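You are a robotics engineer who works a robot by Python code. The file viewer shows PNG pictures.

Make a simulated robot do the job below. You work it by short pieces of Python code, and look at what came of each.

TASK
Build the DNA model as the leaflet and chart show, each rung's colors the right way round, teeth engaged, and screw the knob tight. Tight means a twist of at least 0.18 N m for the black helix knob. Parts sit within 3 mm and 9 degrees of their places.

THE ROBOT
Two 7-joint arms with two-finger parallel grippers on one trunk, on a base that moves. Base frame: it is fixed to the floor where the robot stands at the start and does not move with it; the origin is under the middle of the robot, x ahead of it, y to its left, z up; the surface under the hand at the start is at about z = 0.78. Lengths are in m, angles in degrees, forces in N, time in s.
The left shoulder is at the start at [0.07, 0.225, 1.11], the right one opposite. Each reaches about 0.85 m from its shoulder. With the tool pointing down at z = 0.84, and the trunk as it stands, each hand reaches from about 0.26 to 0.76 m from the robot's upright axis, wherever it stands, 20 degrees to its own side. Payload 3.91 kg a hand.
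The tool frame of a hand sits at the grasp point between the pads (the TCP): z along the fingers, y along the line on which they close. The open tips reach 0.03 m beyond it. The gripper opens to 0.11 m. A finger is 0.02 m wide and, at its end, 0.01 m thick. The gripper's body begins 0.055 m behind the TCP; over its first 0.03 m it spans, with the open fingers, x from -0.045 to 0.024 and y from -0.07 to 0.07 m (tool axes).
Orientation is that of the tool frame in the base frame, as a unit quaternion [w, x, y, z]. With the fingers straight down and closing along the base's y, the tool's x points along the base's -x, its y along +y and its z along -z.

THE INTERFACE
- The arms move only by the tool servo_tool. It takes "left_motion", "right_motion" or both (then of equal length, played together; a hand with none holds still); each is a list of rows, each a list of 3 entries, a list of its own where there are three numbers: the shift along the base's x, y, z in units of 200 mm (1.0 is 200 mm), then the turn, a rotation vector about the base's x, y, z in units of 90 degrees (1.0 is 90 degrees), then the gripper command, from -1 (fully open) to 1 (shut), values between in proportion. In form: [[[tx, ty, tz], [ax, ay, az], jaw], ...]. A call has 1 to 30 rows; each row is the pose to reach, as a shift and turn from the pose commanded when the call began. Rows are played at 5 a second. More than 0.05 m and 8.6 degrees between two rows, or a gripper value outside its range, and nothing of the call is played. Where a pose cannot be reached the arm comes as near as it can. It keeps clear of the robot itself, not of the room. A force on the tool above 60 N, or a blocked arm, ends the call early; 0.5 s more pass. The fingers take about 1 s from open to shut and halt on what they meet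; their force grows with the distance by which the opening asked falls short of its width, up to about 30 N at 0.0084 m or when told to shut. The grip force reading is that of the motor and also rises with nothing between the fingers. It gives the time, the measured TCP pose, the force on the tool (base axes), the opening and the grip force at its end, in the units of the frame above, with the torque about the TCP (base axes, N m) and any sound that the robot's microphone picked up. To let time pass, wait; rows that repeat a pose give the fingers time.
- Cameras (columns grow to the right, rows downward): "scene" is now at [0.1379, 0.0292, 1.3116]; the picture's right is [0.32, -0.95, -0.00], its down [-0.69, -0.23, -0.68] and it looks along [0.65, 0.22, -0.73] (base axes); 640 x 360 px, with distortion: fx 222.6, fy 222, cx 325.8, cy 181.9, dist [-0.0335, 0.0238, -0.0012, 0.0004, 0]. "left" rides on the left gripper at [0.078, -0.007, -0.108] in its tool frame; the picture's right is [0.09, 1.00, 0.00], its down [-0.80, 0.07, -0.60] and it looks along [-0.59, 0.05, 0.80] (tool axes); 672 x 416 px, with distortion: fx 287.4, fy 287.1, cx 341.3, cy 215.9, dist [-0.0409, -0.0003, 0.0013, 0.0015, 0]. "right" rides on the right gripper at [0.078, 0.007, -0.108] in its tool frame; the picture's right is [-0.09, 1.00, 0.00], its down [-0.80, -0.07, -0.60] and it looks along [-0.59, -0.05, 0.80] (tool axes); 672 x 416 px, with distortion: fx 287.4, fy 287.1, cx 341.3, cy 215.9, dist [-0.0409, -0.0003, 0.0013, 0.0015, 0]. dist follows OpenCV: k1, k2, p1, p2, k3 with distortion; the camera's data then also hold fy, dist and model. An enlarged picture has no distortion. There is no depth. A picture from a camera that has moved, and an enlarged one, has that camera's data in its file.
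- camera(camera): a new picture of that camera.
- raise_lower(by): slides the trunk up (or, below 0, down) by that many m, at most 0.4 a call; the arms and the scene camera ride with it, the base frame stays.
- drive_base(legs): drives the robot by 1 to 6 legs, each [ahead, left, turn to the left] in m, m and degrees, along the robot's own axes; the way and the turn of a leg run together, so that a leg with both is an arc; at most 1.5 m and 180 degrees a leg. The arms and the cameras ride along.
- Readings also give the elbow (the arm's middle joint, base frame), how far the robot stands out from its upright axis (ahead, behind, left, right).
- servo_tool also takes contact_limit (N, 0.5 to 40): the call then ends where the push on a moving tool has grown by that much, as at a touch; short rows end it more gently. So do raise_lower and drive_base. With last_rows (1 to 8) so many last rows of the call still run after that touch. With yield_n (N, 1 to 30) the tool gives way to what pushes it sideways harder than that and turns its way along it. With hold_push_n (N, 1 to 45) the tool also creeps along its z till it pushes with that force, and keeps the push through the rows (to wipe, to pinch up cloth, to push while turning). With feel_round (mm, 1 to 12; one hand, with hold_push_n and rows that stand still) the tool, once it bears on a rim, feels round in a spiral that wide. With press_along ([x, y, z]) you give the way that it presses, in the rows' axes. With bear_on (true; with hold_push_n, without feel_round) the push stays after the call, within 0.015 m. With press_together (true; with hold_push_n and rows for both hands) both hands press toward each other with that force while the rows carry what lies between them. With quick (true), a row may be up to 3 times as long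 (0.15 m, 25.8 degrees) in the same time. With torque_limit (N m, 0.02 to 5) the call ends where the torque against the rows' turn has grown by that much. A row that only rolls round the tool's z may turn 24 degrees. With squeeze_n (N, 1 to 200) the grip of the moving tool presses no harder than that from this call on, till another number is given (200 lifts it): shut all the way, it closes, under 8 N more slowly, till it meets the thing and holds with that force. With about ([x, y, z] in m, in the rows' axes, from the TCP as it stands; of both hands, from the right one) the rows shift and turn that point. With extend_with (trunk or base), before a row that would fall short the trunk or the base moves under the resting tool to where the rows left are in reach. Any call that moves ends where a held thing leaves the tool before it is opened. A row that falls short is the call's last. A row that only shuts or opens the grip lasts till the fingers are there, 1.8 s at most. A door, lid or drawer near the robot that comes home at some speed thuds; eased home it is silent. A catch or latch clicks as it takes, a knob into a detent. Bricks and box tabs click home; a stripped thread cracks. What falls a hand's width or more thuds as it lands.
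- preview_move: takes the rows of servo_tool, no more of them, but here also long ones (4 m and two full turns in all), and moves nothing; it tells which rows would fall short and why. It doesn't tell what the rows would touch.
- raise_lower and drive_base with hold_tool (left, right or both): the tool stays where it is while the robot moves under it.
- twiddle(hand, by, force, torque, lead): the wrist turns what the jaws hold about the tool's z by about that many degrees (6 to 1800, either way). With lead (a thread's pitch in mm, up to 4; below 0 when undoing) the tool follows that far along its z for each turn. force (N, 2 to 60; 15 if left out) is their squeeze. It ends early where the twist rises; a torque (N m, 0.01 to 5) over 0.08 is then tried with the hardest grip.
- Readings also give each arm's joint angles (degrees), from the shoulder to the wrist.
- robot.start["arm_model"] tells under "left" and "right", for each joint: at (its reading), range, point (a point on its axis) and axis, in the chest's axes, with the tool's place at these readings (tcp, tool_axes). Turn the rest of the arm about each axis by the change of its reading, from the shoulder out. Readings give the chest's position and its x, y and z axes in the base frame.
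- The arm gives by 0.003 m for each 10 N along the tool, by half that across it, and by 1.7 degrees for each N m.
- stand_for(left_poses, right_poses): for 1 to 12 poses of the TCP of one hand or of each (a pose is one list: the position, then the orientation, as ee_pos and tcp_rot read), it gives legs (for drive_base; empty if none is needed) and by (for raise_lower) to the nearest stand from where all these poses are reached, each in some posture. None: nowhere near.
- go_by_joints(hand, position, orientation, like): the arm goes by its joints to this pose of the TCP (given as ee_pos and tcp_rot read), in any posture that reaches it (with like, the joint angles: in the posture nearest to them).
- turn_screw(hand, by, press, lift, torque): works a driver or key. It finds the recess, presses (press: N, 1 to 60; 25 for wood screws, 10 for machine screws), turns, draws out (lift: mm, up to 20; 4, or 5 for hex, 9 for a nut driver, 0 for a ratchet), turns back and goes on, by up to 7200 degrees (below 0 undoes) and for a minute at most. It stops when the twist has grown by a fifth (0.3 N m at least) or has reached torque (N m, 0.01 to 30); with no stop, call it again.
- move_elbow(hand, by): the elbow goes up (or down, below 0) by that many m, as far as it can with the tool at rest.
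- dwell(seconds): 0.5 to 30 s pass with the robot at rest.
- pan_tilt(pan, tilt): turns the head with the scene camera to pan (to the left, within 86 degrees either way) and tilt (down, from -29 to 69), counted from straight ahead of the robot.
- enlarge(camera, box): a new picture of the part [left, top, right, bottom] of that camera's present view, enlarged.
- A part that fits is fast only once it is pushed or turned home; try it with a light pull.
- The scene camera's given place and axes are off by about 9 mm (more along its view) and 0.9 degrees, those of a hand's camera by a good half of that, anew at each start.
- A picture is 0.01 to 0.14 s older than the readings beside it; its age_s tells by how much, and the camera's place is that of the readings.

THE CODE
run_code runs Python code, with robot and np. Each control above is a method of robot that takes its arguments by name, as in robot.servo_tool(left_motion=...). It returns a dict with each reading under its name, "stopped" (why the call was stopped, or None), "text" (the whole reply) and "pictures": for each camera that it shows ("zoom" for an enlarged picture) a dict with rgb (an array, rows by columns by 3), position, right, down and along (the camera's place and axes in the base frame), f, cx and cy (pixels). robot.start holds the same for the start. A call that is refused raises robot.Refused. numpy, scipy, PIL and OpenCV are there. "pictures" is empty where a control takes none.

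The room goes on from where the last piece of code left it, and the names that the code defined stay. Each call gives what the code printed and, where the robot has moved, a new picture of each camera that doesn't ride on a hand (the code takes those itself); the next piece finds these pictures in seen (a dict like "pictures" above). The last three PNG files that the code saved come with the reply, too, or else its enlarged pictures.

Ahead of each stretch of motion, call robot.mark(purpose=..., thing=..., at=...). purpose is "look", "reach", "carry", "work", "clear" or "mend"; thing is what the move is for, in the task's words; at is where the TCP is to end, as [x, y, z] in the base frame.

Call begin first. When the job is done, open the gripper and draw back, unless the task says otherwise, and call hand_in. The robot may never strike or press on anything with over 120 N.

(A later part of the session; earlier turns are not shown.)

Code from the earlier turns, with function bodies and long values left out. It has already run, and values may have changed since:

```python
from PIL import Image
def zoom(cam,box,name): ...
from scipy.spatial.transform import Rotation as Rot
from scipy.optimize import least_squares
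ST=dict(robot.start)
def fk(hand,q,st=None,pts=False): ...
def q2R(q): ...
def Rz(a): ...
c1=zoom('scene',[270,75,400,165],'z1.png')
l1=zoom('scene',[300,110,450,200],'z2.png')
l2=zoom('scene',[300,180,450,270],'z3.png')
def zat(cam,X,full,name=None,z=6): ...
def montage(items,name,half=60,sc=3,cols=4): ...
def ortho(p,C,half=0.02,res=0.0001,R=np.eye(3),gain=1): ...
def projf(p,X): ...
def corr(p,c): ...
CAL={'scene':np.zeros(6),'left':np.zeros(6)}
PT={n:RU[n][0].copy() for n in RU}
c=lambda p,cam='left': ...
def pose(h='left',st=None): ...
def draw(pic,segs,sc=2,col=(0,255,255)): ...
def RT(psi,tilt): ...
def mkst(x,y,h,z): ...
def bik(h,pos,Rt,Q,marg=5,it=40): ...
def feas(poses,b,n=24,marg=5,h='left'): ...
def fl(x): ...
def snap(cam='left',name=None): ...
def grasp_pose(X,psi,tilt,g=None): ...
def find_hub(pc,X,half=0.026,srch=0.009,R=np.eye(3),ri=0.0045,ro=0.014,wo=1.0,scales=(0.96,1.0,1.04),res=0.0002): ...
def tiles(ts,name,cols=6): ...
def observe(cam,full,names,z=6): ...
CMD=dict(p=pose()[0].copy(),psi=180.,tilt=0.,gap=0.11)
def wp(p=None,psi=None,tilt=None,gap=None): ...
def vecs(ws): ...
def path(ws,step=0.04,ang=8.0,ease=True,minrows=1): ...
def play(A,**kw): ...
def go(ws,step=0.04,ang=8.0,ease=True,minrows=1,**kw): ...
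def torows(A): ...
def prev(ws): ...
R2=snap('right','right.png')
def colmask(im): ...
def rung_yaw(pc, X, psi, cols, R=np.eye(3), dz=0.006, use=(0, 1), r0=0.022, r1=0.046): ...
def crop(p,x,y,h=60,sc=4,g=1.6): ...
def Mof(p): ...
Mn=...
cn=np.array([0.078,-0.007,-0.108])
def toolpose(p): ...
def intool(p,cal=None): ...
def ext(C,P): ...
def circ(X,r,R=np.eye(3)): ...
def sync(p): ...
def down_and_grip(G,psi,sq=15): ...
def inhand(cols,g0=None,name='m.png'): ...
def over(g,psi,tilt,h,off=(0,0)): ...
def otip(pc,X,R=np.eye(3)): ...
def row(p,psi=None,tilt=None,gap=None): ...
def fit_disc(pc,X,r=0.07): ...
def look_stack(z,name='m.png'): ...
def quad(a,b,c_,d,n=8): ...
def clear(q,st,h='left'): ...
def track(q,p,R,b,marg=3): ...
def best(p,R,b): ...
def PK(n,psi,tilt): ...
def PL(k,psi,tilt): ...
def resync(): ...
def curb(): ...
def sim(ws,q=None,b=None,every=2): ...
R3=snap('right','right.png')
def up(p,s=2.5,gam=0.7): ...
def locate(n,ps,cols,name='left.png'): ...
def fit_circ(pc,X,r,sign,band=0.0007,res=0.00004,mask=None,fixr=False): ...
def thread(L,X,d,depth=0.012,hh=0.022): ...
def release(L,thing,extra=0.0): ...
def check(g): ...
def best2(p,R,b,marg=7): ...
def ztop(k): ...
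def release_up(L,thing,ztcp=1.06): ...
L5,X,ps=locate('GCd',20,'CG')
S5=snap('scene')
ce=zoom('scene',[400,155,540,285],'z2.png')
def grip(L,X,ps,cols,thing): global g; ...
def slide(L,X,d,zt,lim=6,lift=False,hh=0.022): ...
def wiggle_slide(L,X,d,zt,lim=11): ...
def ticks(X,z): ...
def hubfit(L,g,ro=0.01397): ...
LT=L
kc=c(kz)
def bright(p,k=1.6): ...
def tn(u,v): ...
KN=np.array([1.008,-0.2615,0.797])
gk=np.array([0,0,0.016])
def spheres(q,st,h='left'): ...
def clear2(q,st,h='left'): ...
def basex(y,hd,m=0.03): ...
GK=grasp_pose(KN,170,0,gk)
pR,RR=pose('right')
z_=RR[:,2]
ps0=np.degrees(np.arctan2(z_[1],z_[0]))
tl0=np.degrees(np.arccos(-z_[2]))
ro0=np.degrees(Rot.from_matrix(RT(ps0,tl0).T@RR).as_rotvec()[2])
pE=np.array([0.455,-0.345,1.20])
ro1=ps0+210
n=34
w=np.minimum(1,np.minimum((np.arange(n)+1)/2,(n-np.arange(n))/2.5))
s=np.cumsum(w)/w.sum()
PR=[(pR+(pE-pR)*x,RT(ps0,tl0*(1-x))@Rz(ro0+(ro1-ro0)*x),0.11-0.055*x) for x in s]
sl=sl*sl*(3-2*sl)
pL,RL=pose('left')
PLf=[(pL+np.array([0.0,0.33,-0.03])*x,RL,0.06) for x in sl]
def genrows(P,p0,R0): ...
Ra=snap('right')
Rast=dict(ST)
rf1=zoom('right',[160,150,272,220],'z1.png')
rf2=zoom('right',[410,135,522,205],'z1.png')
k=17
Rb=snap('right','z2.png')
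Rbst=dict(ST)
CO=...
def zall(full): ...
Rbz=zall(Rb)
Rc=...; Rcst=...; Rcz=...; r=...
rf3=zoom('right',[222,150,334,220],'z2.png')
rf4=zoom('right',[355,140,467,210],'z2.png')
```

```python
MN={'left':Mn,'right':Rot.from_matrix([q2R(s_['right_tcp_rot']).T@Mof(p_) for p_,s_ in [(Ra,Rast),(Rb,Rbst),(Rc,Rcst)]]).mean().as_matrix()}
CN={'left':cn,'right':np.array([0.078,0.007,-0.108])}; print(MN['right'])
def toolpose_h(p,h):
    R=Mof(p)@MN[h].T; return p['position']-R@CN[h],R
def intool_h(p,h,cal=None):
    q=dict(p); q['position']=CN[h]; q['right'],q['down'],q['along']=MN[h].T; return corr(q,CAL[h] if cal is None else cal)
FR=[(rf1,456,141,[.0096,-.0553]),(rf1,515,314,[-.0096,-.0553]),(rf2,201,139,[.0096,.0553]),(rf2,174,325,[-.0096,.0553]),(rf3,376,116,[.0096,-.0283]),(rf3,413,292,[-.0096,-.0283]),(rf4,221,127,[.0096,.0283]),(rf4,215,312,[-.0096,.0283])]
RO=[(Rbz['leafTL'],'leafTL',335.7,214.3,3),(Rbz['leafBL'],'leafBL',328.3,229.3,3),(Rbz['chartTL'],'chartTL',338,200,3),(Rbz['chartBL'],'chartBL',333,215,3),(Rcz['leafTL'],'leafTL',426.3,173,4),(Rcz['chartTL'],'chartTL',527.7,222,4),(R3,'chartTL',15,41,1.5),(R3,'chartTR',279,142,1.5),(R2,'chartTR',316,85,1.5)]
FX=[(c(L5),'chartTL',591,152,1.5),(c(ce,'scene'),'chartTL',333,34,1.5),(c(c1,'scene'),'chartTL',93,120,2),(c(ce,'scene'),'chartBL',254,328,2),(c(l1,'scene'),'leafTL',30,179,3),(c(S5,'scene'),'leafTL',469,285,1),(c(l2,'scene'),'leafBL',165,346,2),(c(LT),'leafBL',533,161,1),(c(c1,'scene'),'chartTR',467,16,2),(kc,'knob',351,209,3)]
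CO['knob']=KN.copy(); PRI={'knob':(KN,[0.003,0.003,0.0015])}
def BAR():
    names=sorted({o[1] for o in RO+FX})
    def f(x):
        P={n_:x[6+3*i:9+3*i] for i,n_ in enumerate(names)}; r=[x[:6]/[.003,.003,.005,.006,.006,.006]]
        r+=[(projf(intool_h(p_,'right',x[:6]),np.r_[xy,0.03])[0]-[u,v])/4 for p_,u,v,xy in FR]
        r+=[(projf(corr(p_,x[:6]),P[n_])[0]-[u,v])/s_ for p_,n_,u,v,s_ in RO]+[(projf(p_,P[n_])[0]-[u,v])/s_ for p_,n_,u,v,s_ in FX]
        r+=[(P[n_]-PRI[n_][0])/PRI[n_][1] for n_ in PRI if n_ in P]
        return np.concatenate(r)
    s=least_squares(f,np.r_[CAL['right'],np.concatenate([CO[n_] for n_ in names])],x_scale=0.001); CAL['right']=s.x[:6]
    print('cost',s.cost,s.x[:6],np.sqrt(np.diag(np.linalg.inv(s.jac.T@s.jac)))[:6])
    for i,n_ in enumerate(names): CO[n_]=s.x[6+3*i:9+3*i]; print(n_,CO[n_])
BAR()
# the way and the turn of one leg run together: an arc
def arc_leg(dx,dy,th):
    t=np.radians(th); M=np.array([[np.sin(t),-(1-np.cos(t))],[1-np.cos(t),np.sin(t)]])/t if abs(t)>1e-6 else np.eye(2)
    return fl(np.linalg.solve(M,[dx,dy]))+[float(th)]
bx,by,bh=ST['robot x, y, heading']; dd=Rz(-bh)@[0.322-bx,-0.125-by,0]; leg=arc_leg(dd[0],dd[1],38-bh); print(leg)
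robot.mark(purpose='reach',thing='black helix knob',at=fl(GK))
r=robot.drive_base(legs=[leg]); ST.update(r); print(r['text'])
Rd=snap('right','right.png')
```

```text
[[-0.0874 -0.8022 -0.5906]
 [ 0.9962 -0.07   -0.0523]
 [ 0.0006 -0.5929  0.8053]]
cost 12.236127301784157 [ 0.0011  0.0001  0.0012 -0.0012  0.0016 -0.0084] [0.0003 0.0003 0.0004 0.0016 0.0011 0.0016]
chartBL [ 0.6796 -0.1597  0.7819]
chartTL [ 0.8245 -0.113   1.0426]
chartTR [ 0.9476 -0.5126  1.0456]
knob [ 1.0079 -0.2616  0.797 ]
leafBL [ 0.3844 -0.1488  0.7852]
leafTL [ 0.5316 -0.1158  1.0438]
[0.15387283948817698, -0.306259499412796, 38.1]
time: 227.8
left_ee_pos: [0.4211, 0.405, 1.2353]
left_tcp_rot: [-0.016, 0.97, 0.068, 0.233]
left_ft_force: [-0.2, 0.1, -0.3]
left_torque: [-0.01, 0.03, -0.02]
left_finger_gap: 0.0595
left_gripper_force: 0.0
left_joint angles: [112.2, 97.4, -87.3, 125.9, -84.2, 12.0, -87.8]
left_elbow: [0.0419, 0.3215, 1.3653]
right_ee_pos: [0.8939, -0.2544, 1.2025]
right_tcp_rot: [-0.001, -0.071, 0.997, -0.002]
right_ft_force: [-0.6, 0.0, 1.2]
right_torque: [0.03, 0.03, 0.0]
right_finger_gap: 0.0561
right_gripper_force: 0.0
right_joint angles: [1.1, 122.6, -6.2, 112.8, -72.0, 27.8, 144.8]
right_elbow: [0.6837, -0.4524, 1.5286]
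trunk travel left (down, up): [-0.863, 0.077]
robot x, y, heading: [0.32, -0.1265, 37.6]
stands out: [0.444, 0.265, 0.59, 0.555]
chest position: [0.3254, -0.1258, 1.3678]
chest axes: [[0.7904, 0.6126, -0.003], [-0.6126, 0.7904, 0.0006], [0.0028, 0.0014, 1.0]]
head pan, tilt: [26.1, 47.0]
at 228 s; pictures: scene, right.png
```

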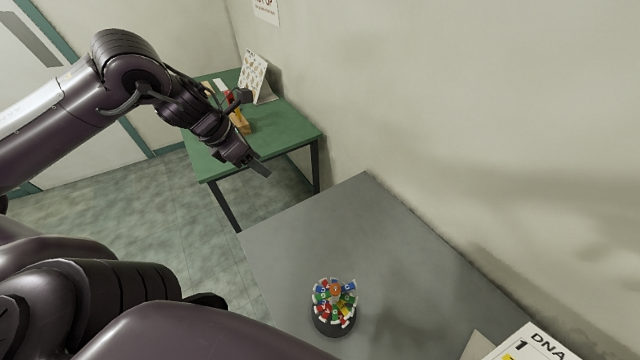

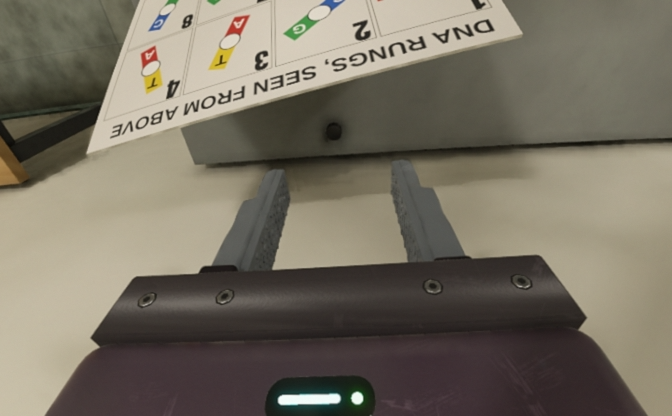

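```python
HAND='right'
def brief(r):
    h=HAND
    print('stop:',r.get('stopped'),'| pos',r[h+'_ee_pos'],'F',r[h+'_ft_force'],'T',r[h+'_torque'],'gap',r[h+'_finger_gap'],r[h+'_gripper_force'],'q',r[h+'_joint angles'],'elb',r[h+'_elbow'],'chest',r['chest position'],'t',r['time'])
    for k in r:
        if k not in robot.start and not k.startswith('stopped'): print('  ',k,r[k])
def play(A,**kw):
    nch=int(np.ceil(len(A)/30))
    for B in np.array_split(A,nch):
        r=robot.servo_tool(**{HAND+'_motion':torows(B)},**kw); ST.update(r)
        CMD.update(p=B[-1,:3].copy(),psi=B[-1,3],tilt=B[-1,4],gap=B[-1,5])
        p,R=pose(HAND); er=np.degrees(Rot.from_matrix(R@RT(CMD['psi'],CMD['tilt']).T).as_rotvec())
        brief(r); print('   rows',len(B),'err mm',(p-CMD['p'])*1000,'deg',er.round(2))
        if r.get('stopped'):
            CMD['p']=p.copy(); break
    return r
def prev(ws):
    A=path(ws,ease=False); idx=np.unique(np.linspace(0,len(A)-1,min(30,len(A))).round().astype(int))
    t=robot.preview_move(**{HAND+'_motion':torows(A[idx])})['text']; print(len(A),t)
    return 'would fall short' not in t
def toolpose(p): return toolpose_h(p,HAND)
def cr(p): return corr(p,CAL['right'])
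def track(q,p,R,b,marg=1):
    C=Rz(b[2]); Q,e,P=bik(HAND,(C.T@(p-[b[0],b[1],b[3]]))[None],(C.T@R)[None],np.array([q],float),marg,it=12); return Q[0],e[0]
def sim(ws,q=None,every=1):
    b=curb(); q=ST[HAND+'_joint angles'] if q is None else q; st=mkst(*b); A=path(ws,ease=False)
    for i,a in enumerate(A):
        q,e=track(q,a[:3],RT(a[3],a[4]),b)
        if i%every==0 or i==len(A)-1: print(a[:5].round(2),q.round(0),round(e,3),fk(HAND,q,st,True)[2][3].round(2),clear2(q,st,HAND))
CMDL=dict(CMD); P,R=toolpose(Rd); CMD.update(p=P.copy(),psi=np.degrees(np.arctan2(R[0,1],-R[1,1]))%360,tilt=0.0,gap=0.055); print(CMD)
robot.mark(purpose='look',thing='black helix knob',at=fl(P))
r=robot.pan_tilt(pan=-38,tilt=56); ST.update(r)
kz2=zat('right',KN,cr(Rd),z=6)
Image.fromarray(draw(bright(cr(kz2),2),[circ(KN,0.0145),circ(KN-[0,0,0.018],0.0145)])).save('z1.png')
print(projf(cr(Rd),np.array([CO['chartTL'],CO['chartTR']])))
W=[wp([0.99,-0.26,1.13],178),wp([1.006,-0.2615,1.03],174),wp(GK)]
prev(W); sim(W)
```

```text
{'p': array([ 0.8941, -0.2529,  1.2026]), 'psi': np.float64(187.98141868671388), 'tilt': 0.0, 'gap': 0.055}
[[520.4537  36.8016]
 [ 86.2539 152.6327]]
12 right hand would fall short: row 9, 10, 11, 12 (row 9: joint 1, 7 at its end (1 is at the shoulder); short by 0.028 m and 0.0 degrees; another posture of the arm reaches the last pose; with extend_with the robot looks for a place from which the rows are in reach)
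[  0.93  -0.26   1.19 184.82   0.  ] [-10. 123.  -1. 104. -69.  28. 145.] 0.0 [ 0.71 -0.43  1.52] {'rod': 0.458, 'leaf': 0.257, 'chart': 0.199, 'wall': 0.105}
[  0.96  -0.26   1.17 181.8    0.  ] [-20. 123.   2.  97. -66.  29. 145.] 0.0 [ 0.73 -0.42  1.52] {'rod': 0.458, 'leaf': 0.257, 'chart': 0.185, 'wall': 0.074}
[  0.98  -0.26   1.14 178.94   0.  ] [-29. 124.   5.  90. -62.  29. 147.] 0.0 [ 0.74 -0.4   1.51] {'rod': 0.458, 'leaf': 0.257, 'chart': 0.166, 'wall': 0.048}
[  1.    -0.26   1.11 176.57   0.  ] [-37. 124.   8.  87. -57.  28. 149.] 0.0 [ 0.76 -0.39  1.49] {'rod': 0.458, 'leaf': 0.257, 'chart': 0.14, 'wall': 0.036}
[  1.    -0.26   1.07 174.85   0.  ] [-45. 123.  10.  84. -53.  27. 152.] 0.0 [ 0.77 -0.38  1.47] {'rod': 0.458, 'leaf': 0.257, 'chart': 0.115, 'wall': 0.029}
[  1.01  -0.26   1.03 174.01   0.  ] [-53. 123.  12.  81. -48.  26. 154.] 0.0 [ 0.78 -0.37  1.46] {'rod': 0.458, 'leaf': 0.257, 'chart': 0.094, 'wall': 0.026}
[  1.01  -0.26   1.   174.     0.  ] [-60. 124.  15.  78. -43.  25. 156.] 0.0 [ 0.79 -0.36  1.44] {'rod': 0.458, 'leaf': 0.257, 'chart': 0.065, 'wall': 0.026}
[  1.01  -0.26   0.96 174.     0.  ] [-65. 135.   0.  77. -20.  29. 171.] 0.002 [ 0.8  -0.31  1.44] {'rod': 0.458, 'leaf': 0.257, 'chart': 0.039, 'wall': 0.025}
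[  1.01  -0.26   0.92 174.     0.  ] [-65. 133.  -1.  81. -18.  25. 171.] 0.086 [ 0.8  -0.32  1.44] {'rod': 0.458, 'leaf': 0.257, 'chart': 0.015, 'wall': 0.041}
[  1.01  -0.26   0.89 174.     0.  ] [-65. 132.  -2.  83. -16.  21. 171.] 0.174 [ 0.8  -0.33  1.43] {'rod': 0.458, 'leaf': 0.257, 'chart': -0.006, 'wall': 0.056}
[  1.01  -0.26   0.85 174.     0.  ] [-65. 130.  -3.  86. -14.  17. 171.] 0.266 [ 0.8  -0.33  1.43] {'rod': 0.458, 'leaf': 0.257, 'chart': -0.017, 'wall': 0.069}
[  1.01  -0.26   0.81 174.     0.  ] [-65. 129.  -3.  88. -13.  14. 171.] 0.36 [ 0.8  -0.34  1.43] {'rod': 0.458, 'leaf': 0.257, 'chart': -0.022, 'wall': 0.081}
at 230 s; pictures: scene, z1.png
```

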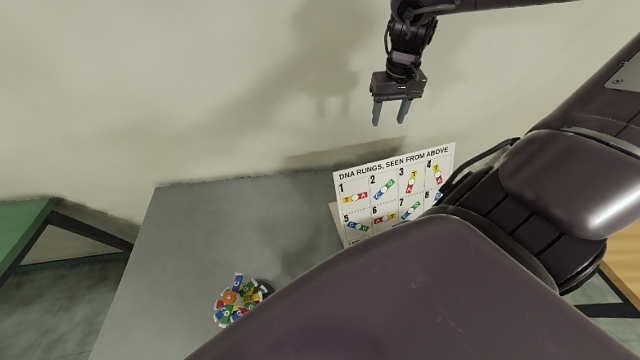

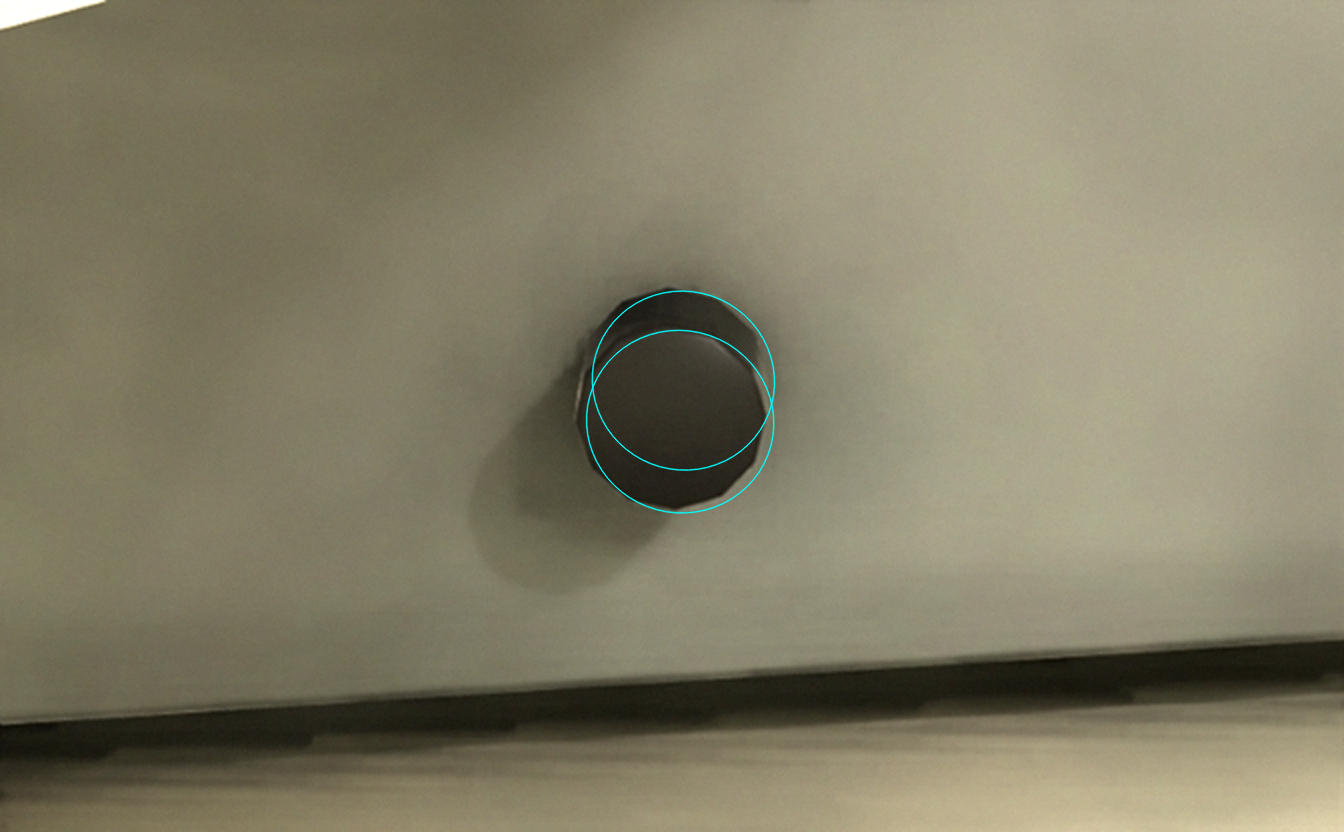

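```python
G188=grasp_pose(KN,185,0,gk)
for via,ps_ in [([0.99,-0.26,1.13],188),([0.94,-0.27,1.11],188),([0.96,-0.33,1.09],188),([0.985,-0.36,1.07],188),([0.96,-0.30,1.06],180)]:
    print(via,ps_); prev([wp(via,ps_),wp([1.005,-0.265,1.0],ps_),wp(G188)])
b=curb()
for p_ in [[0.894,-0.254,1.2],[0.92,-0.27,1.13],[0.94,-0.28,1.10],[0.96,-0.32,1.09],[0.97,-0.30,1.05],[1.0,-0.265,1.03]]:
    Q,ok_=feas([(np.array(p_),RT(185,0))],b,n=150,marg=0.5,h='right'); qs=Q[0][ok_[0]]; qs=qs[(qs[:,4]<0)&(qs[:,6]>0)]
    A_=qs[qs[:,1]>90]; B_=qs[qs[:,1]<90]
    print(p_,'A',A_[A_[:,1].argmin()].round(0) if len(A_) else None,'B',B_[B_[:,1].argmax()].round(0) if len(B_) else None)
```

```text
[0.99, -0.26, 1.13] 188
12 right hand would fall short: row 9, 10, 11, 12 (row 9: joint 1 at its end (1 is at the shoulder); short by 0.027 m and 0.0 degrees; another posture of the arm reaches the last pose; with extend_with the robot looks for a place from which the rows are in reach)
[0.94, -0.27, 1.11] 188
11 right hand would fall short: row 8, 9, 10, 11 (row 8: joint 1 at its end (1 is at the shoulder); short by 0.023 m and 0.0 degrees; another posture of the arm reaches the last pose; with extend_with the robot looks for a place from which the rows are in reach)
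[0.96, -0.33, 1.09] 188
12 right hand would fall short: row 9, 10, 11, 12 (row 9: joint 1 at its end (1 is at the shoulder); short by 0.022 m and 0.0 degrees; another posture of the arm reaches the last pose; with extend_with the robot looks for a place from which the rows are in reach)
[0.985, -0.36, 1.07] 188
13 right hand would fall short: row 10, 11, 12, 13 (row 10: joint 1 at its end (1 is at the shoulder); short by 0.02 m and 0.0 degrees; another posture of the arm reaches the last pose; with extend_with the robot looks for a place from which the rows are in reach)
[0.96, -0.3, 1.06] 180
11 right hand would fall short: row 8, 9, 10, 11 (row 8: joint 1, 7 at its end (1 is at the shoulder); short by 0.019 m and 0.0 degrees; another posture of the arm reaches the last pose; with extend_with the robot looks for a place from which the rows are in reach)
[0.894, -0.254, 1.2] A [ -1. 112.   3. 110. -83.  21. 145.] B None
[0.92, -0.27, 1.13] A [-15. 101.  11. 103. -83.  10. 138.] B None
[0.94, -0.28, 1.1] A [-39.  97.  33.  96. -83.   5. 133.] B [ 141.   83. -146.   96.  -84.    5.  133.]
[0.96, -0.32, 1.09] A [-37.  95.  30.  89. -83.   4. 124.] B [146.  32. 146. 100.  -4.  35. 166.]
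[0.97, -0.3, 1.05] A [-65.  99.  51.  86. -76.   5. 126.] B [ 83.  83. -92.  84. -81.   0. 124.]
[1.0, -0.265, 1.03] A [-65. 112.  40.  78. -65.  14. 132.] B [ 76.  73. -86.  74. -80.  -1. 123.]
at 230 s; pictures: scene
```

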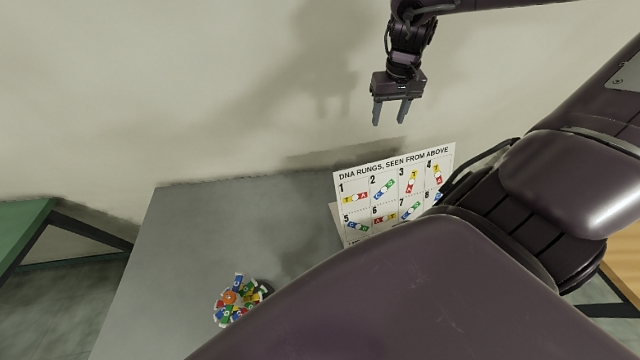

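```python
for via,tl_ in [([0.95,-0.28,1.13],-25),([0.93,-0.29,1.13],-35),([0.92,-0.30,1.12],-45),([0.90,-0.32,1.12],-35)]:
    print(via,tl_); W=[wp(via,195,tl_),wp([0.99,-0.275,1.08],188,tl_*0.55),wp([1.005,-0.265,1.0],182,0),wp(G188)]; prev(W)
sim([wp([0.93,-0.29,1.13],195,-35),wp([0.99,-0.275,1.08],188,-19),wp([1.005,-0.265,1.0],182,0)])
```

```text
[0.95, -0.28, 1.13] -25
13 every row is in reach
[0.93, -0.29, 1.13] -35
15 every row is in reach
[0.92, -0.3, 1.12] -45
17 every row is in reach
[0.9, -0.32, 1.12] -35
16 every row is in reach
[  0.89  -0.26   1.2  189.9   -7.58] [ 11. 120. -14. 118. -69.  19. 145.] 0.0 [ 0.67 -0.48  1.51] {'rod': 0.458, 'leaf': 0.257, 'chart': 0.204, 'wall': 0.147}
[  0.9   -0.27   1.19 191.69 -15.2 ] [ 23. 120. -26. 124. -64.  11. 143.] 0.0 [ 0.65 -0.5   1.51] {'rod': 0.458, 'leaf': 0.257, 'chart': 0.192, 'wall': 0.155}
[  0.9   -0.28   1.18 193.29 -22.86] [ 31. 122. -38. 128. -56.   2. 140.] 0.0 [ 0.62 -0.51  1.5 ] {'rod': 0.458, 'leaf': 0.257, 'chart': 0.177, 'wall': 0.161}
[  0.91  -0.29   1.16 194.57 -30.58] [ 36. 125. -50. 131. -43.  -7. 135.] 0.0 [ 0.61 -0.52  1.5 ] {'rod': 0.458, 'leaf': 0.241, 'chart': 0.153, 'wall': 0.163}
[  0.93  -0.29   1.13 195.   -35.  ] [ 35. 121. -58. 128. -33. -14. 128.] 0.0 [ 0.62 -0.52  1.49] {'rod': 0.458, 'leaf': 0.228, 'chart': 0.116, 'wall': 0.149}
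[  0.96  -0.28   1.11 192.44 -29.46] [ 30. 111. -50. 118. -44. -12. 130.] 0.0 [ 0.66 -0.51  1.45] {'rod': 0.458, 'leaf': 0.254, 'chart': 0.102, 'wall': 0.113}
[  0.98  -0.28   1.09 189.31 -22.29] [ 27.  98. -39. 106. -60. -11. 129.] 0.0 [ 0.7 -0.5  1.4] {'rod': 0.458, 'leaf': 0.257, 'chart': 0.101, 'wall': 0.08}
[  1.    -0.27   1.06 186.55 -14.97] [ 28.  84. -32.  94. -74. -14. 125.] 0.0 [ 0.72 -0.48  1.34] {'rod': 0.458, 'leaf': 0.246, 'chart': 0.089, 'wall': 0.058}
[  1.    -0.27   1.03 184.11  -7.53] [ 37.  74. -36.  80. -83. -17. 122.] 0.0 [ 0.74 -0.45  1.3 ] {'rod': 0.458, 'leaf': 0.225, 'chart': 0.076, 'wall': 0.041}
[  1.    -0.26   1.   182.     0.  ] [ 53.  69. -57.  67. -83. -11. 120.] 0.0 [ 0.77 -0.41  1.3 ] {'rod': 0.458, 'leaf': 0.23, 'chart': 0.063, 'wall': 0.02}
at 230 s; pictures: scene
```

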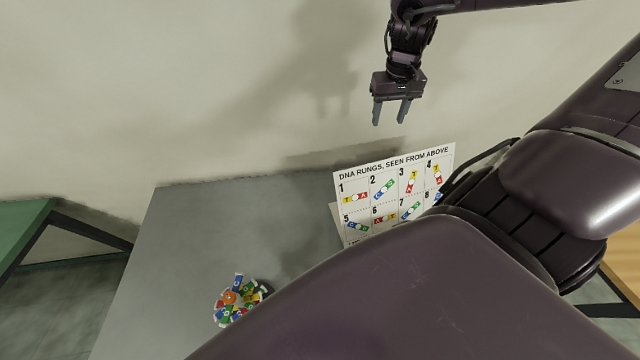

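```python
robot.mark(purpose='reach',thing='black helix knob',at=fl(GK))
W=[wp([0.945,-0.28,1.135],192,-26),wp([0.982,-0.275,1.08],186,-15),wp([0.995,-0.268,1.03],180,-5)]
if prev(W+[wp([1.006,-0.263,0.98],175,0),wp(GK)]):
    r=go(W,step=0.03); print(clear2(ST['right_joint angles'],ST,'right'))
    Re=snap('right','right.png'); sync(Re); zoom('scene',[300,20,500,200],'z1.png')
    W=[wp([1.006,-0.263,0.98],175,0),wp(GK)]; prev(W); sim(W)
```

```text
13 every row is in reach
stop: None | pos [0.9933, -0.2685, 1.0286] F [0.3, -0.2, 0.1] T [0.0, -0.05, 0.03] gap 0.0561 0.1 q [41.3, 75.1, -43.2, 80.6, -83.4, -14.1, 127.2] elb [0.7463, -0.4447, 1.3116] chest [0.3247, -0.1274, 1.3682] t 232.0
   right joints allow a turn about the tool's z of [40.0, -300.0]
   rows 10 err mm [-1.7 -0.5 -1.4] deg [-0.35  0.19  0.1 ]
{'rod': 0.46, 'leaf': 0.231, 'chart': 0.075, 'wall': 0.047}
6 every row is in reach
[  1.    -0.26   0.99 175.69  -0.69] [ 49.  68. -53.  68. -83. -13. 126.] 0.0 [ 0.76 -0.42  1.29] {'rod': 0.46, 'leaf': 0.226, 'chart': 0.059, 'wall': 0.023}
[  1.01  -0.26   0.96 175.     0.  ] [ 47.  65. -54.  63. -79. -13. 124.] 0.0 [ 0.77 -0.41  1.28] {'rod': 0.46, 'leaf': 0.218, 'chart': 0.037, 'wall': 0.018}
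[  1.01  -0.26   0.92 175.     0.  ] [ 46.  62. -56.  58. -74. -13. 121.] 0.0 [ 0.77 -0.39  1.27] {'rod': 0.46, 'leaf': 0.21, 'chart': 0.027, 'wall': 0.018}
[  1.01  -0.26   0.89 175.     0.  ] [ 44.  58. -57.  51. -69. -13. 117.] 0.0 [ 0.77 -0.38  1.25] {'rod': 0.46, 'leaf': 0.201, 'chart': 0.04, 'wall': 0.019}
[  1.01  -0.26   0.85 175.     0.  ] [ 44.  53. -59.  43. -65. -11. 113.] 0.0 [ 0.77 -0.36  1.23] {'rod': 0.46, 'leaf': 0.192, 'chart': 0.058, 'wall': 0.02}
[  1.01  -0.26   0.81 175.     0.  ] [ 45.  46. -62.  31. -61.  -9. 107.] 0.0 [ 0.77 -0.33  1.22] {'rod': 0.457, 'leaf': 0.184, 'chart': 0.046, 'wall': 0.022}
at 232 s; pictures: scene, right.png, z1.png
```

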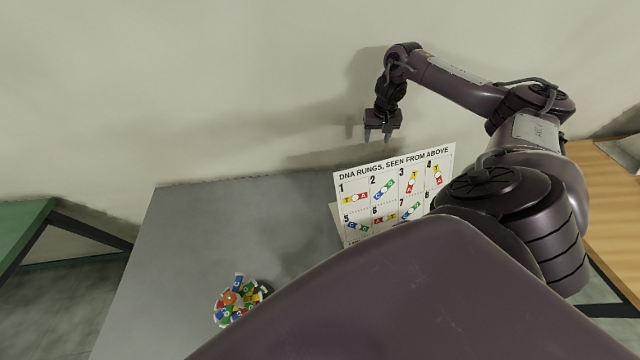

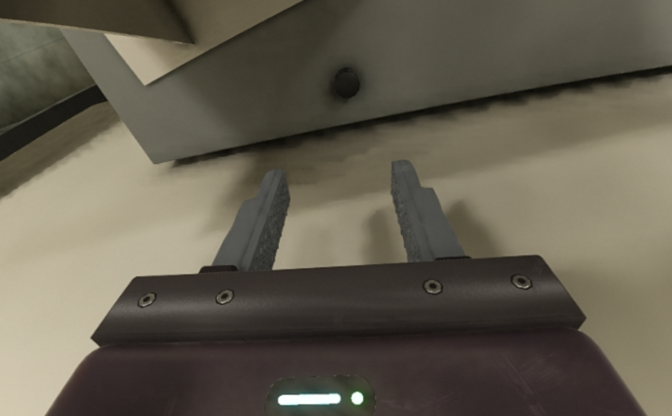

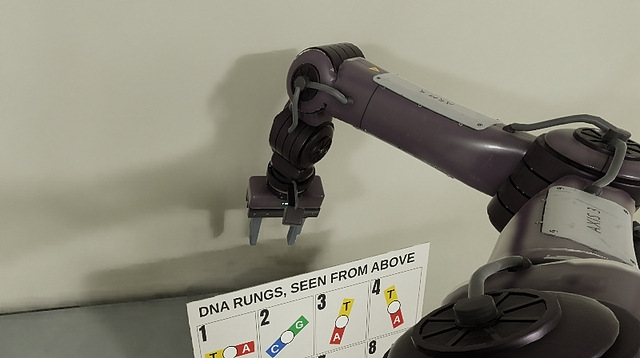

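```python
W=[wp([1.004,-0.263,0.98],174,-2),wp([1.006,-0.2625,0.90],172,-1),wp(GK,172,0)]
for q_ in [[95,78,-100,86,-75,0,135],[120,74,-128,88,-66,6,138]]:
    q_,e_=track(q_,CMD['p'],RT(CMD['psi'],CMD['tilt']),curb()); print(q_.round(0),fk('right',q_,mkst(*curb()),True)[2][3]); sim(W,q_)
kz3=zat('right',KN,cr(Re),z=6)
Image.fromarray(np.hstack([ortho(cr(k_),KN,0.025,0.0001,gain=2.5) for k_ in (kz2,kz3)]+[ortho(kc,KN,0.025,0.0001,gain=2.5)])).save('z1.png')
```

```text
[  90.   78. -104.   84.  -72.   -2.  133.] [ 0.7565 -0.4453  1.3632]
[  1.    -0.26   0.99 175.09  -2.54] [  86.   72. -106.   76.  -68.    2.  137.] 0.0 [ 0.77 -0.42  1.35] {'rod': 0.46, 'leaf': 0.253, 'chart': 0.053, 'wall': 0.033}
[  1.    -0.26   0.96 173.13  -1.62] [  81.   69. -108.   71.  -64.    4.  138.] 0.0 [ 0.78 -0.41  1.34] {'rod': 0.46, 'leaf': 0.25, 'chart': 0.032, 'wall': 0.029}
[  1.01  -0.26   0.92 172.18  -1.23] [  76.   65. -109.   66.  -58.    6.  139.] 0.0 [ 0.79 -0.39  1.33] {'rod': 0.46, 'leaf': 0.245, 'chart': 0.025, 'wall': 0.028}
[  1.01  -0.26   0.89 172.    -0.83] [  72.   61. -110.   60.  -54.    8.  139.] 0.0 [ 0.79 -0.37  1.31] {'rod': 0.46, 'leaf': 0.238, 'chart': 0.04, 'wall': 0.026}
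[  1.01  -0.26   0.85 172.    -0.41] [  67.   55. -111.   52.  -50.   12.  139.] 0.0 [ 0.79 -0.35  1.29] {'rod': 0.46, 'leaf': 0.229, 'chart': 0.059, 'wall': 0.025}
[  1.01  -0.26   0.81 172.     0.  ] [  61.   48. -111.   41.  -46.   16.  139.] 0.0 [ 0.79 -0.32  1.26] {'rod': 0.46, 'leaf': 0.215, 'chart': 0.059, 'wall': 0.024}
[ 113.   75. -134.   85.  -66.    4.  137.] [ 0.7608 -0.4378  1.3915]
[  1.    -0.26   0.99 175.09  -2.54] [ 106.   69. -135.   78.  -60.    9.  143.] 0.0 [ 0.78 -0.41  1.39] {'rod': 0.46, 'leaf': 0.257, 'chart': 0.053, 'wall': 0.033}
[  1.    -0.26   0.96 173.13  -1.62] [  99.   65. -135.   73.  -54.   12.  146.] 0.0 [ 0.79 -0.39  1.38] {'rod': 0.46, 'leaf': 0.256, 'chart': 0.032, 'wall': 0.029}
[  1.01  -0.26   0.92 172.18  -1.23] [  92.   61. -135.   69.  -48.   14.  149.] 0.0 [ 0.8  -0.37  1.36] {'rod': 0.46, 'leaf': 0.254, 'chart': 0.025, 'wall': 0.028}
[  1.01  -0.26   0.89 172.    -0.83] [  85.   57. -135.   63.  -43.   17.  150.] 0.0 [ 0.8  -0.35  1.34] {'rod': 0.46, 'leaf': 0.249, 'chart': 0.04, 'wall': 0.026}
[  1.01  -0.26   0.85 172.    -0.41] [  77.   52. -134.   56.  -38.   20.  152.] 0.0 [ 0.8  -0.33  1.31] {'rod': 0.46, 'leaf': 0.241, 'chart': 0.059, 'wall': 0.025}
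[  1.01  -0.26   0.81 172.     0.  ] [  69.   47. -133.   46.  -34.   24.  153.] 0.0 [ 0.8  -0.31  1.28] {'rod': 0.46, 'leaf': 0.227, 'chart': 0.056, 'wall': 0.024}
at 232 s; pictures: z1.png
```

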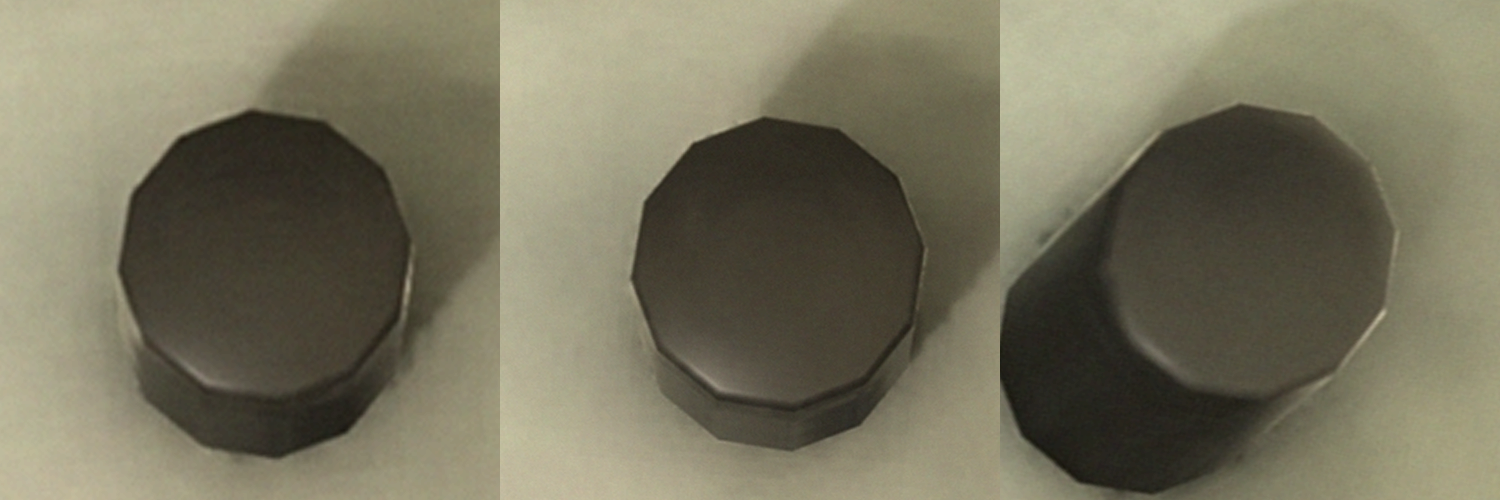

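```python
KN=np.array([1.0068,-0.2643,0.797]); GK=grasp_pose(KN,170.5,0,gk)
robot.mark(purpose='reach',thing='black helix knob',at=fl(GK))
r=robot.move_elbow(hand='right',by=0.06); ST.update(r); brief(r)
Re=snap('right'); sync(Re)
W=[wp([1.004,-0.264,0.98],173,-2),wp([1.006,-0.264,0.91],170.5,-1),wp(GK+[-0.001,0,0.04],170.5,-0.5)]
if prev(W+[wp(GK,170.5,0)]):
    r=go(W,step=0.02); print(clear2(ST['right_joint angles'],ST,'right'))
    Rf=snap('right','right.png'); zoom('scene',[300,60,500,220],'z2.png')
    kz4=zat('right',KN,cr(Rf),z=5); Image.fromarray(ortho(cr(kz4),KN,0.025,0.00005,gain=2.5)).save('z1.png')
```

```text
stop: None | pos [0.9933, -0.2689, 1.0288] F [-0.2, 0.2, -0.7] T [-0.01, 0.01, 0.0] gap 0.0561 0.1 q [79.3, 78.9, -91.2, 83.3, -74.6, -4.3, 131.9] elb [0.755, -0.4461, 1.3538] chest [0.3246, -0.1274, 1.3679] t 234.3
6 every row is in reach
stop: None | pos [1.0073, -0.2638, 0.8535] F [0.2, -0.3, -0.2] T [-0.01, 0.0, 0.02] gap 0.0561 0.1 q [60.7, 57.7, -97.3, 52.3, -54.4, 5.7, 134.8] elb [0.7835, -0.358, 1.281] chest [0.3249, -0.127, 1.3685] t 237.4
   right joints allow a turn about the tool's z of [50.0, -330.0]
   rows 11 err mm [1.5 0.5 0.5] deg [-0.32 -0.16  0.21]
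{'rod': 0.46, 'leaf': 0.223, 'chart': 0.055, 'wall': 0.028}
at 237 s; pictures: scene, right.png, z2.png, z1.png
```

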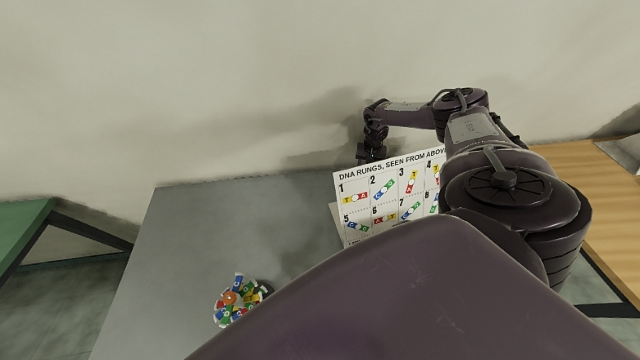

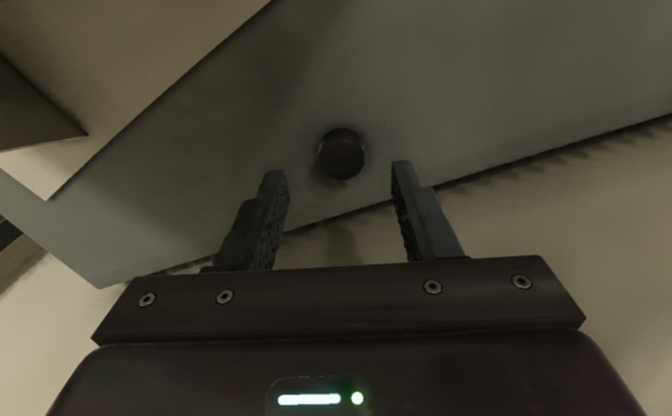

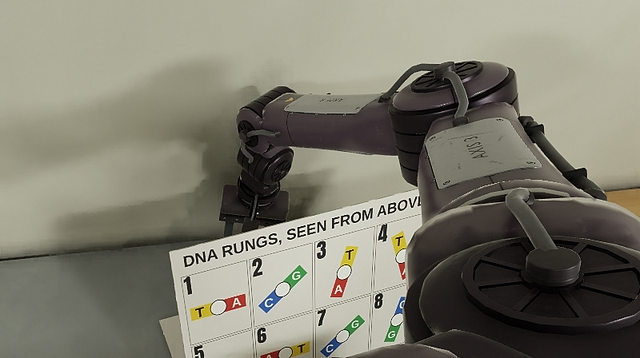

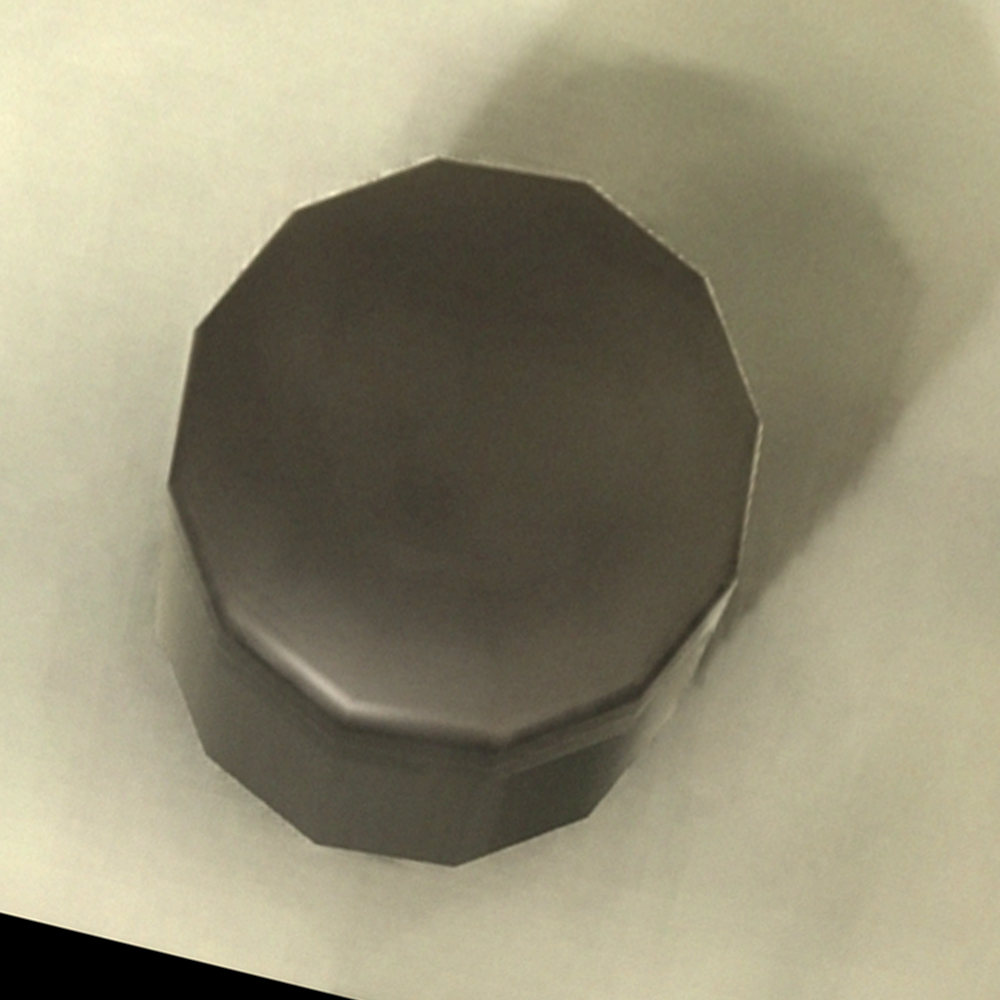

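```python
sync(Rf); GK=np.array([1.009,-0.2627,0.8128])
robot.mark(purpose='reach',thing='black helix knob',at=fl(GK))
A=path([wp(GK,171,0)],step=0.015); B=A[-1].copy(); B[5]=0
r=play(np.vstack([A,B]),squeeze_n=28); print(clear2(ST['right_joint angles'],ST,'right'))
Rg=snap('right','right.png'); P,R=toolpose(Rg); print(P,np.degrees(Rot.from_matrix(R@RT(171,0).T).as_rotvec()))
kz5=zat('right',P+R@gk,cr(Rg),'z2.png',z=4)
RF=np.diag([1.,-1,-1])
Image.fromarray(ortho(intool_h(kz5,'right'),[0,0,0.017],0.025,0.00005,R=RF,gain=3)).save('z1.png')
```

```text
stop: None | pos [1.0085, -0.2614, 0.8112] F [0.1, 0.0, -0.1] T [0.06, 0.01, 0.02] gap 0.0282 30.4 q [56.2, 48.7, -98.2, 37.8, -51.3, 10.9, 131.5] elb [0.7822, -0.3222, 1.2468] chest [0.3248, -0.1269, 1.3685] t 239.8
   right joints allow a turn about the tool's z of [290.0, -330.0]
   rows 6 err mm [-0.5  1.3 -1.6] deg [-0.45  0.15  0.17]
{'rod': 0.459, 'leaf': 0.207, 'chart': 0.056, 'wall': 0.024}
[ 1.0094 -0.2609  0.8112] [-0.4889  0.0521  0.1075]
at 240 s; pictures: scene, right.png, z2.png, z1.png
```

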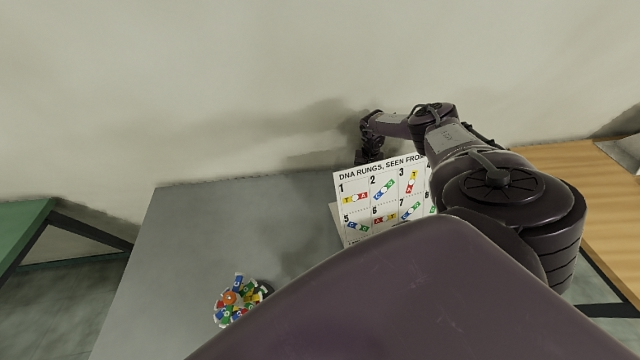

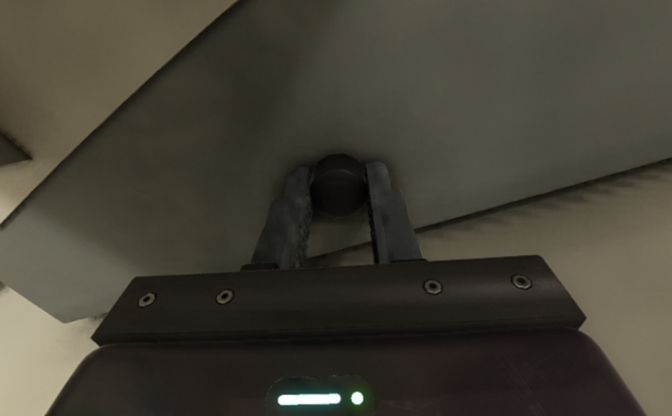

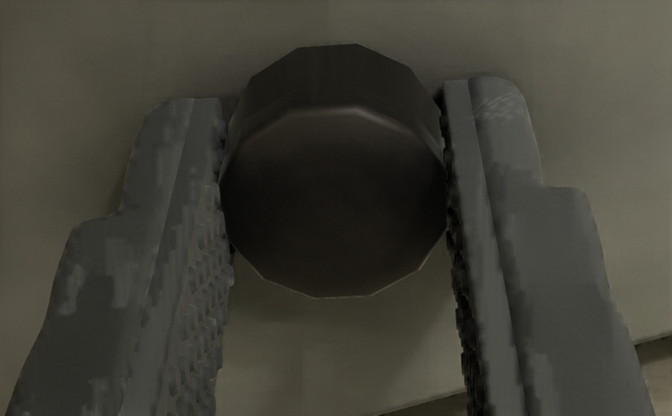

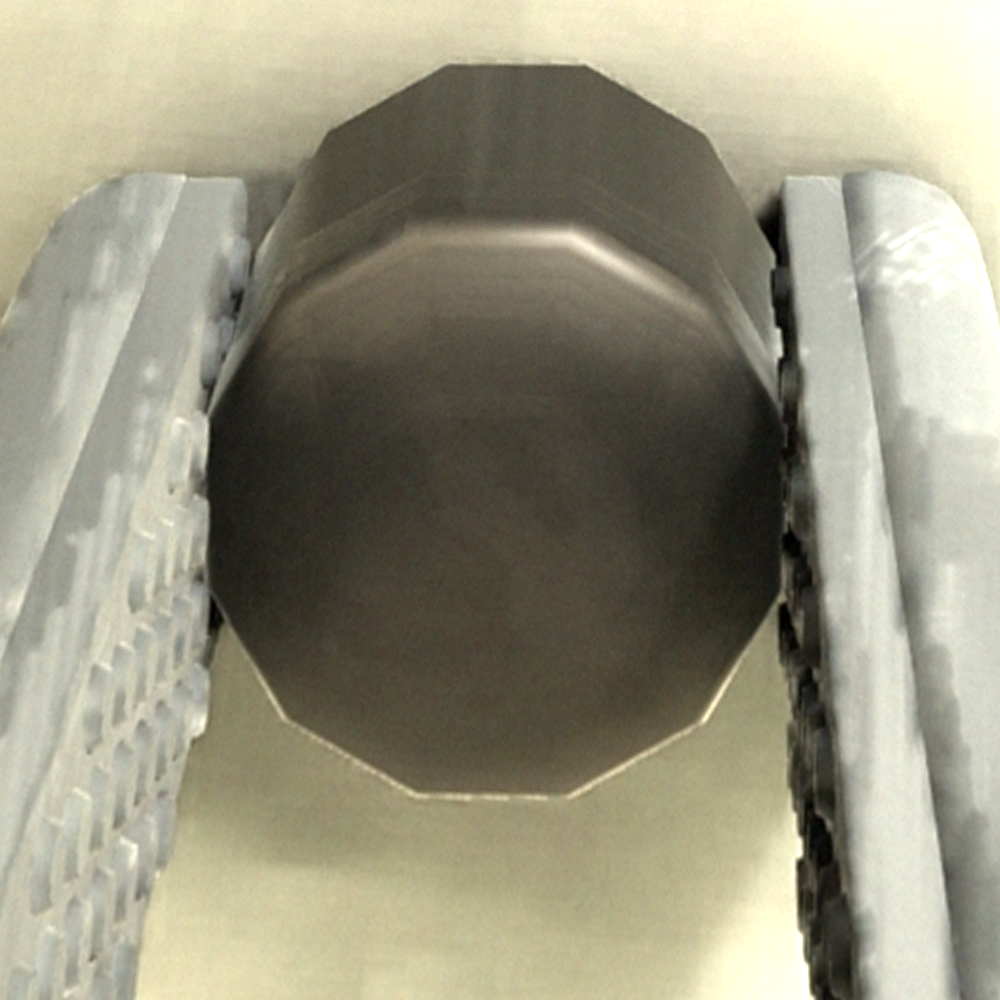

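```python
sync(Rg); P0=CMD['p'].copy(); KB=0.0328
OV=np.r_[PT['tip'][:2],1.011+KB+0.032]
W1=[wp([1.006,-0.262,0.90],171,-1),wp([1.002,-0.26,0.985],173,-2),wp([0.98,-0.21,1.03],183,-3)]
W2=[wp([0.92,-0.06,1.045],225,-2),wp([0.80,0.05,1.06],320,0),wp([0.62,0.115,1.08],475),wp(OV,575)]
prev(W1+W2); sim(W1+W2,every=3)
```

```text
56 right hand would fall short: row 28, 29, 30 (row 28: joint 5, 7 at its end (1 is at the shoulder); short by 0.004 m and 54.0 degrees; another posture of the arm reaches the last pose; with extend_with the robot looks for a place from which the rows are in reach)
[  1.01  -0.26   0.85 171.    -0.44] [ 60.  56. -96.  49. -55.   6. 133.] 0.0 [ 0.79 -0.36  1.27] {'rod': 0.46, 'leaf': 0.221, 'chart': 0.06, 'wall': 0.024}
[  1.    -0.26   0.97 172.28  -1.76] [ 72.  70. -92.  71. -69.  -1. 137.] 0.0 [ 0.77 -0.41  1.33] {'rod': 0.46, 'leaf': 0.245, 'chart': 0.038, 'wall': 0.03}
[  0.97  -0.19   1.03 188.64  -2.95] [ 80.  69. -90.  85. -79.  -5. 135.] 0.0 [ 0.78 -0.41  1.35] {'rod': 0.46, 'leaf': 0.251, 'chart': 0.084, 'wall': 0.057}
[  0.94  -0.09   1.04 212.29  -2.34] [ 82.  58. -90.  87. -81.  -5. 123.] 0.0 [ 0.8  -0.35  1.34] {'rod': 0.434, 'leaf': 0.251, 'chart': 0.093, 'wall': 0.073}
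[  0.91  -0.04   1.05 235.94  -1.73] [ 84.  51. -91.  88. -82.  -4. 108.] 0.0 [ 0.81 -0.32  1.35] {'rod': 0.387, 'leaf': 0.251, 'chart': 0.097, 'wall': 0.083}
[  0.87  -0.01   1.05 259.59  -1.08] [ 85.  46. -93.  89. -83.  -3.  91.] 0.0 [ 0.81 -0.29  1.35] {'rod': 0.349, 'leaf': 0.252, 'chart': 0.107, 'wall': 0.105}
[  0.84   0.02   1.06 283.24  -0.47] [ 87.  41. -95.  91. -83.  -2.  74.] 0.0 [ 0.82 -0.26  1.35] {'rod': 0.313, 'leaf': 0.253, 'chart': 0.119, 'wall': 0.133}
[  0.82   0.04   1.06 306.89  -0.07] [ 88.  37. -96.  93. -83.  -2.  56.] 0.0 [ 0.82 -0.24  1.36] {'rod': 0.291, 'leaf': 0.254, 'chart': 0.126, 'wall': 0.155}
[  0.79   0.06   1.06 330.55   0.  ] [ 90.  34. -98.  95. -82.  -1.  38.] 0.0 [ 0.81 -0.23  1.36] {'rod': 0.271, 'leaf': 0.252, 'chart': 0.134, 'wall': 0.155}
[  0.76   0.07   1.07 354.2    0.  ] [ 91.  30. -99.  97. -82.   0.  20.] 0.0 [ 0.81 -0.21  1.37] {'rod': 0.247, 'leaf': 0.245, 'chart': 0.149, 'wall': 0.166}
[  0.73   0.08   1.07 377.86   0.  ] [  93.   27. -100.   99.  -81.    1.    2.] 0.0 [ 0.81 -0.19  1.38] {'rod': 0.22, 'leaf': 0.247, 'chart': 0.173, 'wall': 0.19}
[  0.7    0.09   1.07 401.52   0.  ] [  94.   23. -101.  101.  -80.    2.  -16.] 0.0 [ 0.8  -0.17  1.39] {'rod': 0.186, 'leaf': 0.24, 'chart': 0.192, 'wall': 0.205}
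[  0.68   0.1    1.08 425.17   0.  ] [  96.   20. -102.  102.  -79.    4.  -35.] 0.0 [ 0.79 -0.15  1.4 ] {'rod': 0.165, 'leaf': 0.234, 'chart': 0.212, 'wall': 0.21}
[  0.65   0.11   1.08 448.83   0.  ] [  98.   16. -103.  104.  -77.    5.  -54.] 0.0 [ 0.79 -0.14  1.4 ] {'rod': 0.151, 'leaf': 0.226, 'chart': 0.241, 'wall': 0.216}
[  0.62   0.11   1.08 472.49   0.  ] [  99.   12. -104.  105.  -76.    6.  -72.] 0.0 [ 0.77 -0.12  1.41] {'rod': 0.135, 'leaf': 0.21, 'chart': 0.271, 'wall': 0.224}
[  0.59   0.12   1.08 496.14   0.  ] [ 101.    7. -105.  106.  -74.    7.  -91.] 0.0 [ 0.76 -0.1   1.42] {'rod': 0.13, 'leaf': 0.201, 'chart': 0.297, 'wall': 0.235}
[  0.57   0.12   1.08 519.8    0.  ] [ 103.    3. -106.  106.  -71.    8. -109.] 0.0 [ 0.75 -0.08  1.43] {'rod': 0.126, 'leaf': 0.2, 'chart': 0.315, 'wall': 0.247}
[  0.54   0.13   1.08 543.46   0.  ] [ 105.   -2. -107.  106.  -69.   10. -128.] 0.0 [ 0.73 -0.06  1.44] {'rod': 0.119, 'leaf': 0.204, 'chart': 0.326, 'wall': 0.263}
[  0.51   0.13   1.08 567.11   0.  ] [ 107.   -7. -108.  106.  -66.   11. -147.] 0.0 [ 0.71 -0.05  1.45] {'rod': 0.118, 'leaf': 0.203, 'chart': 0.343, 'wall': 0.281}
[  0.5    0.13   1.08 575.     0.  ] [ 108.   -9. -108.  106.  -65.   11. -153.] 0.0 [ 0.7  -0.04  1.45] {'rod': 0.119, 'leaf': 0.204, 'chart': 0.351, 'wall': 0.288}
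at 240 s; pictures: scene
```

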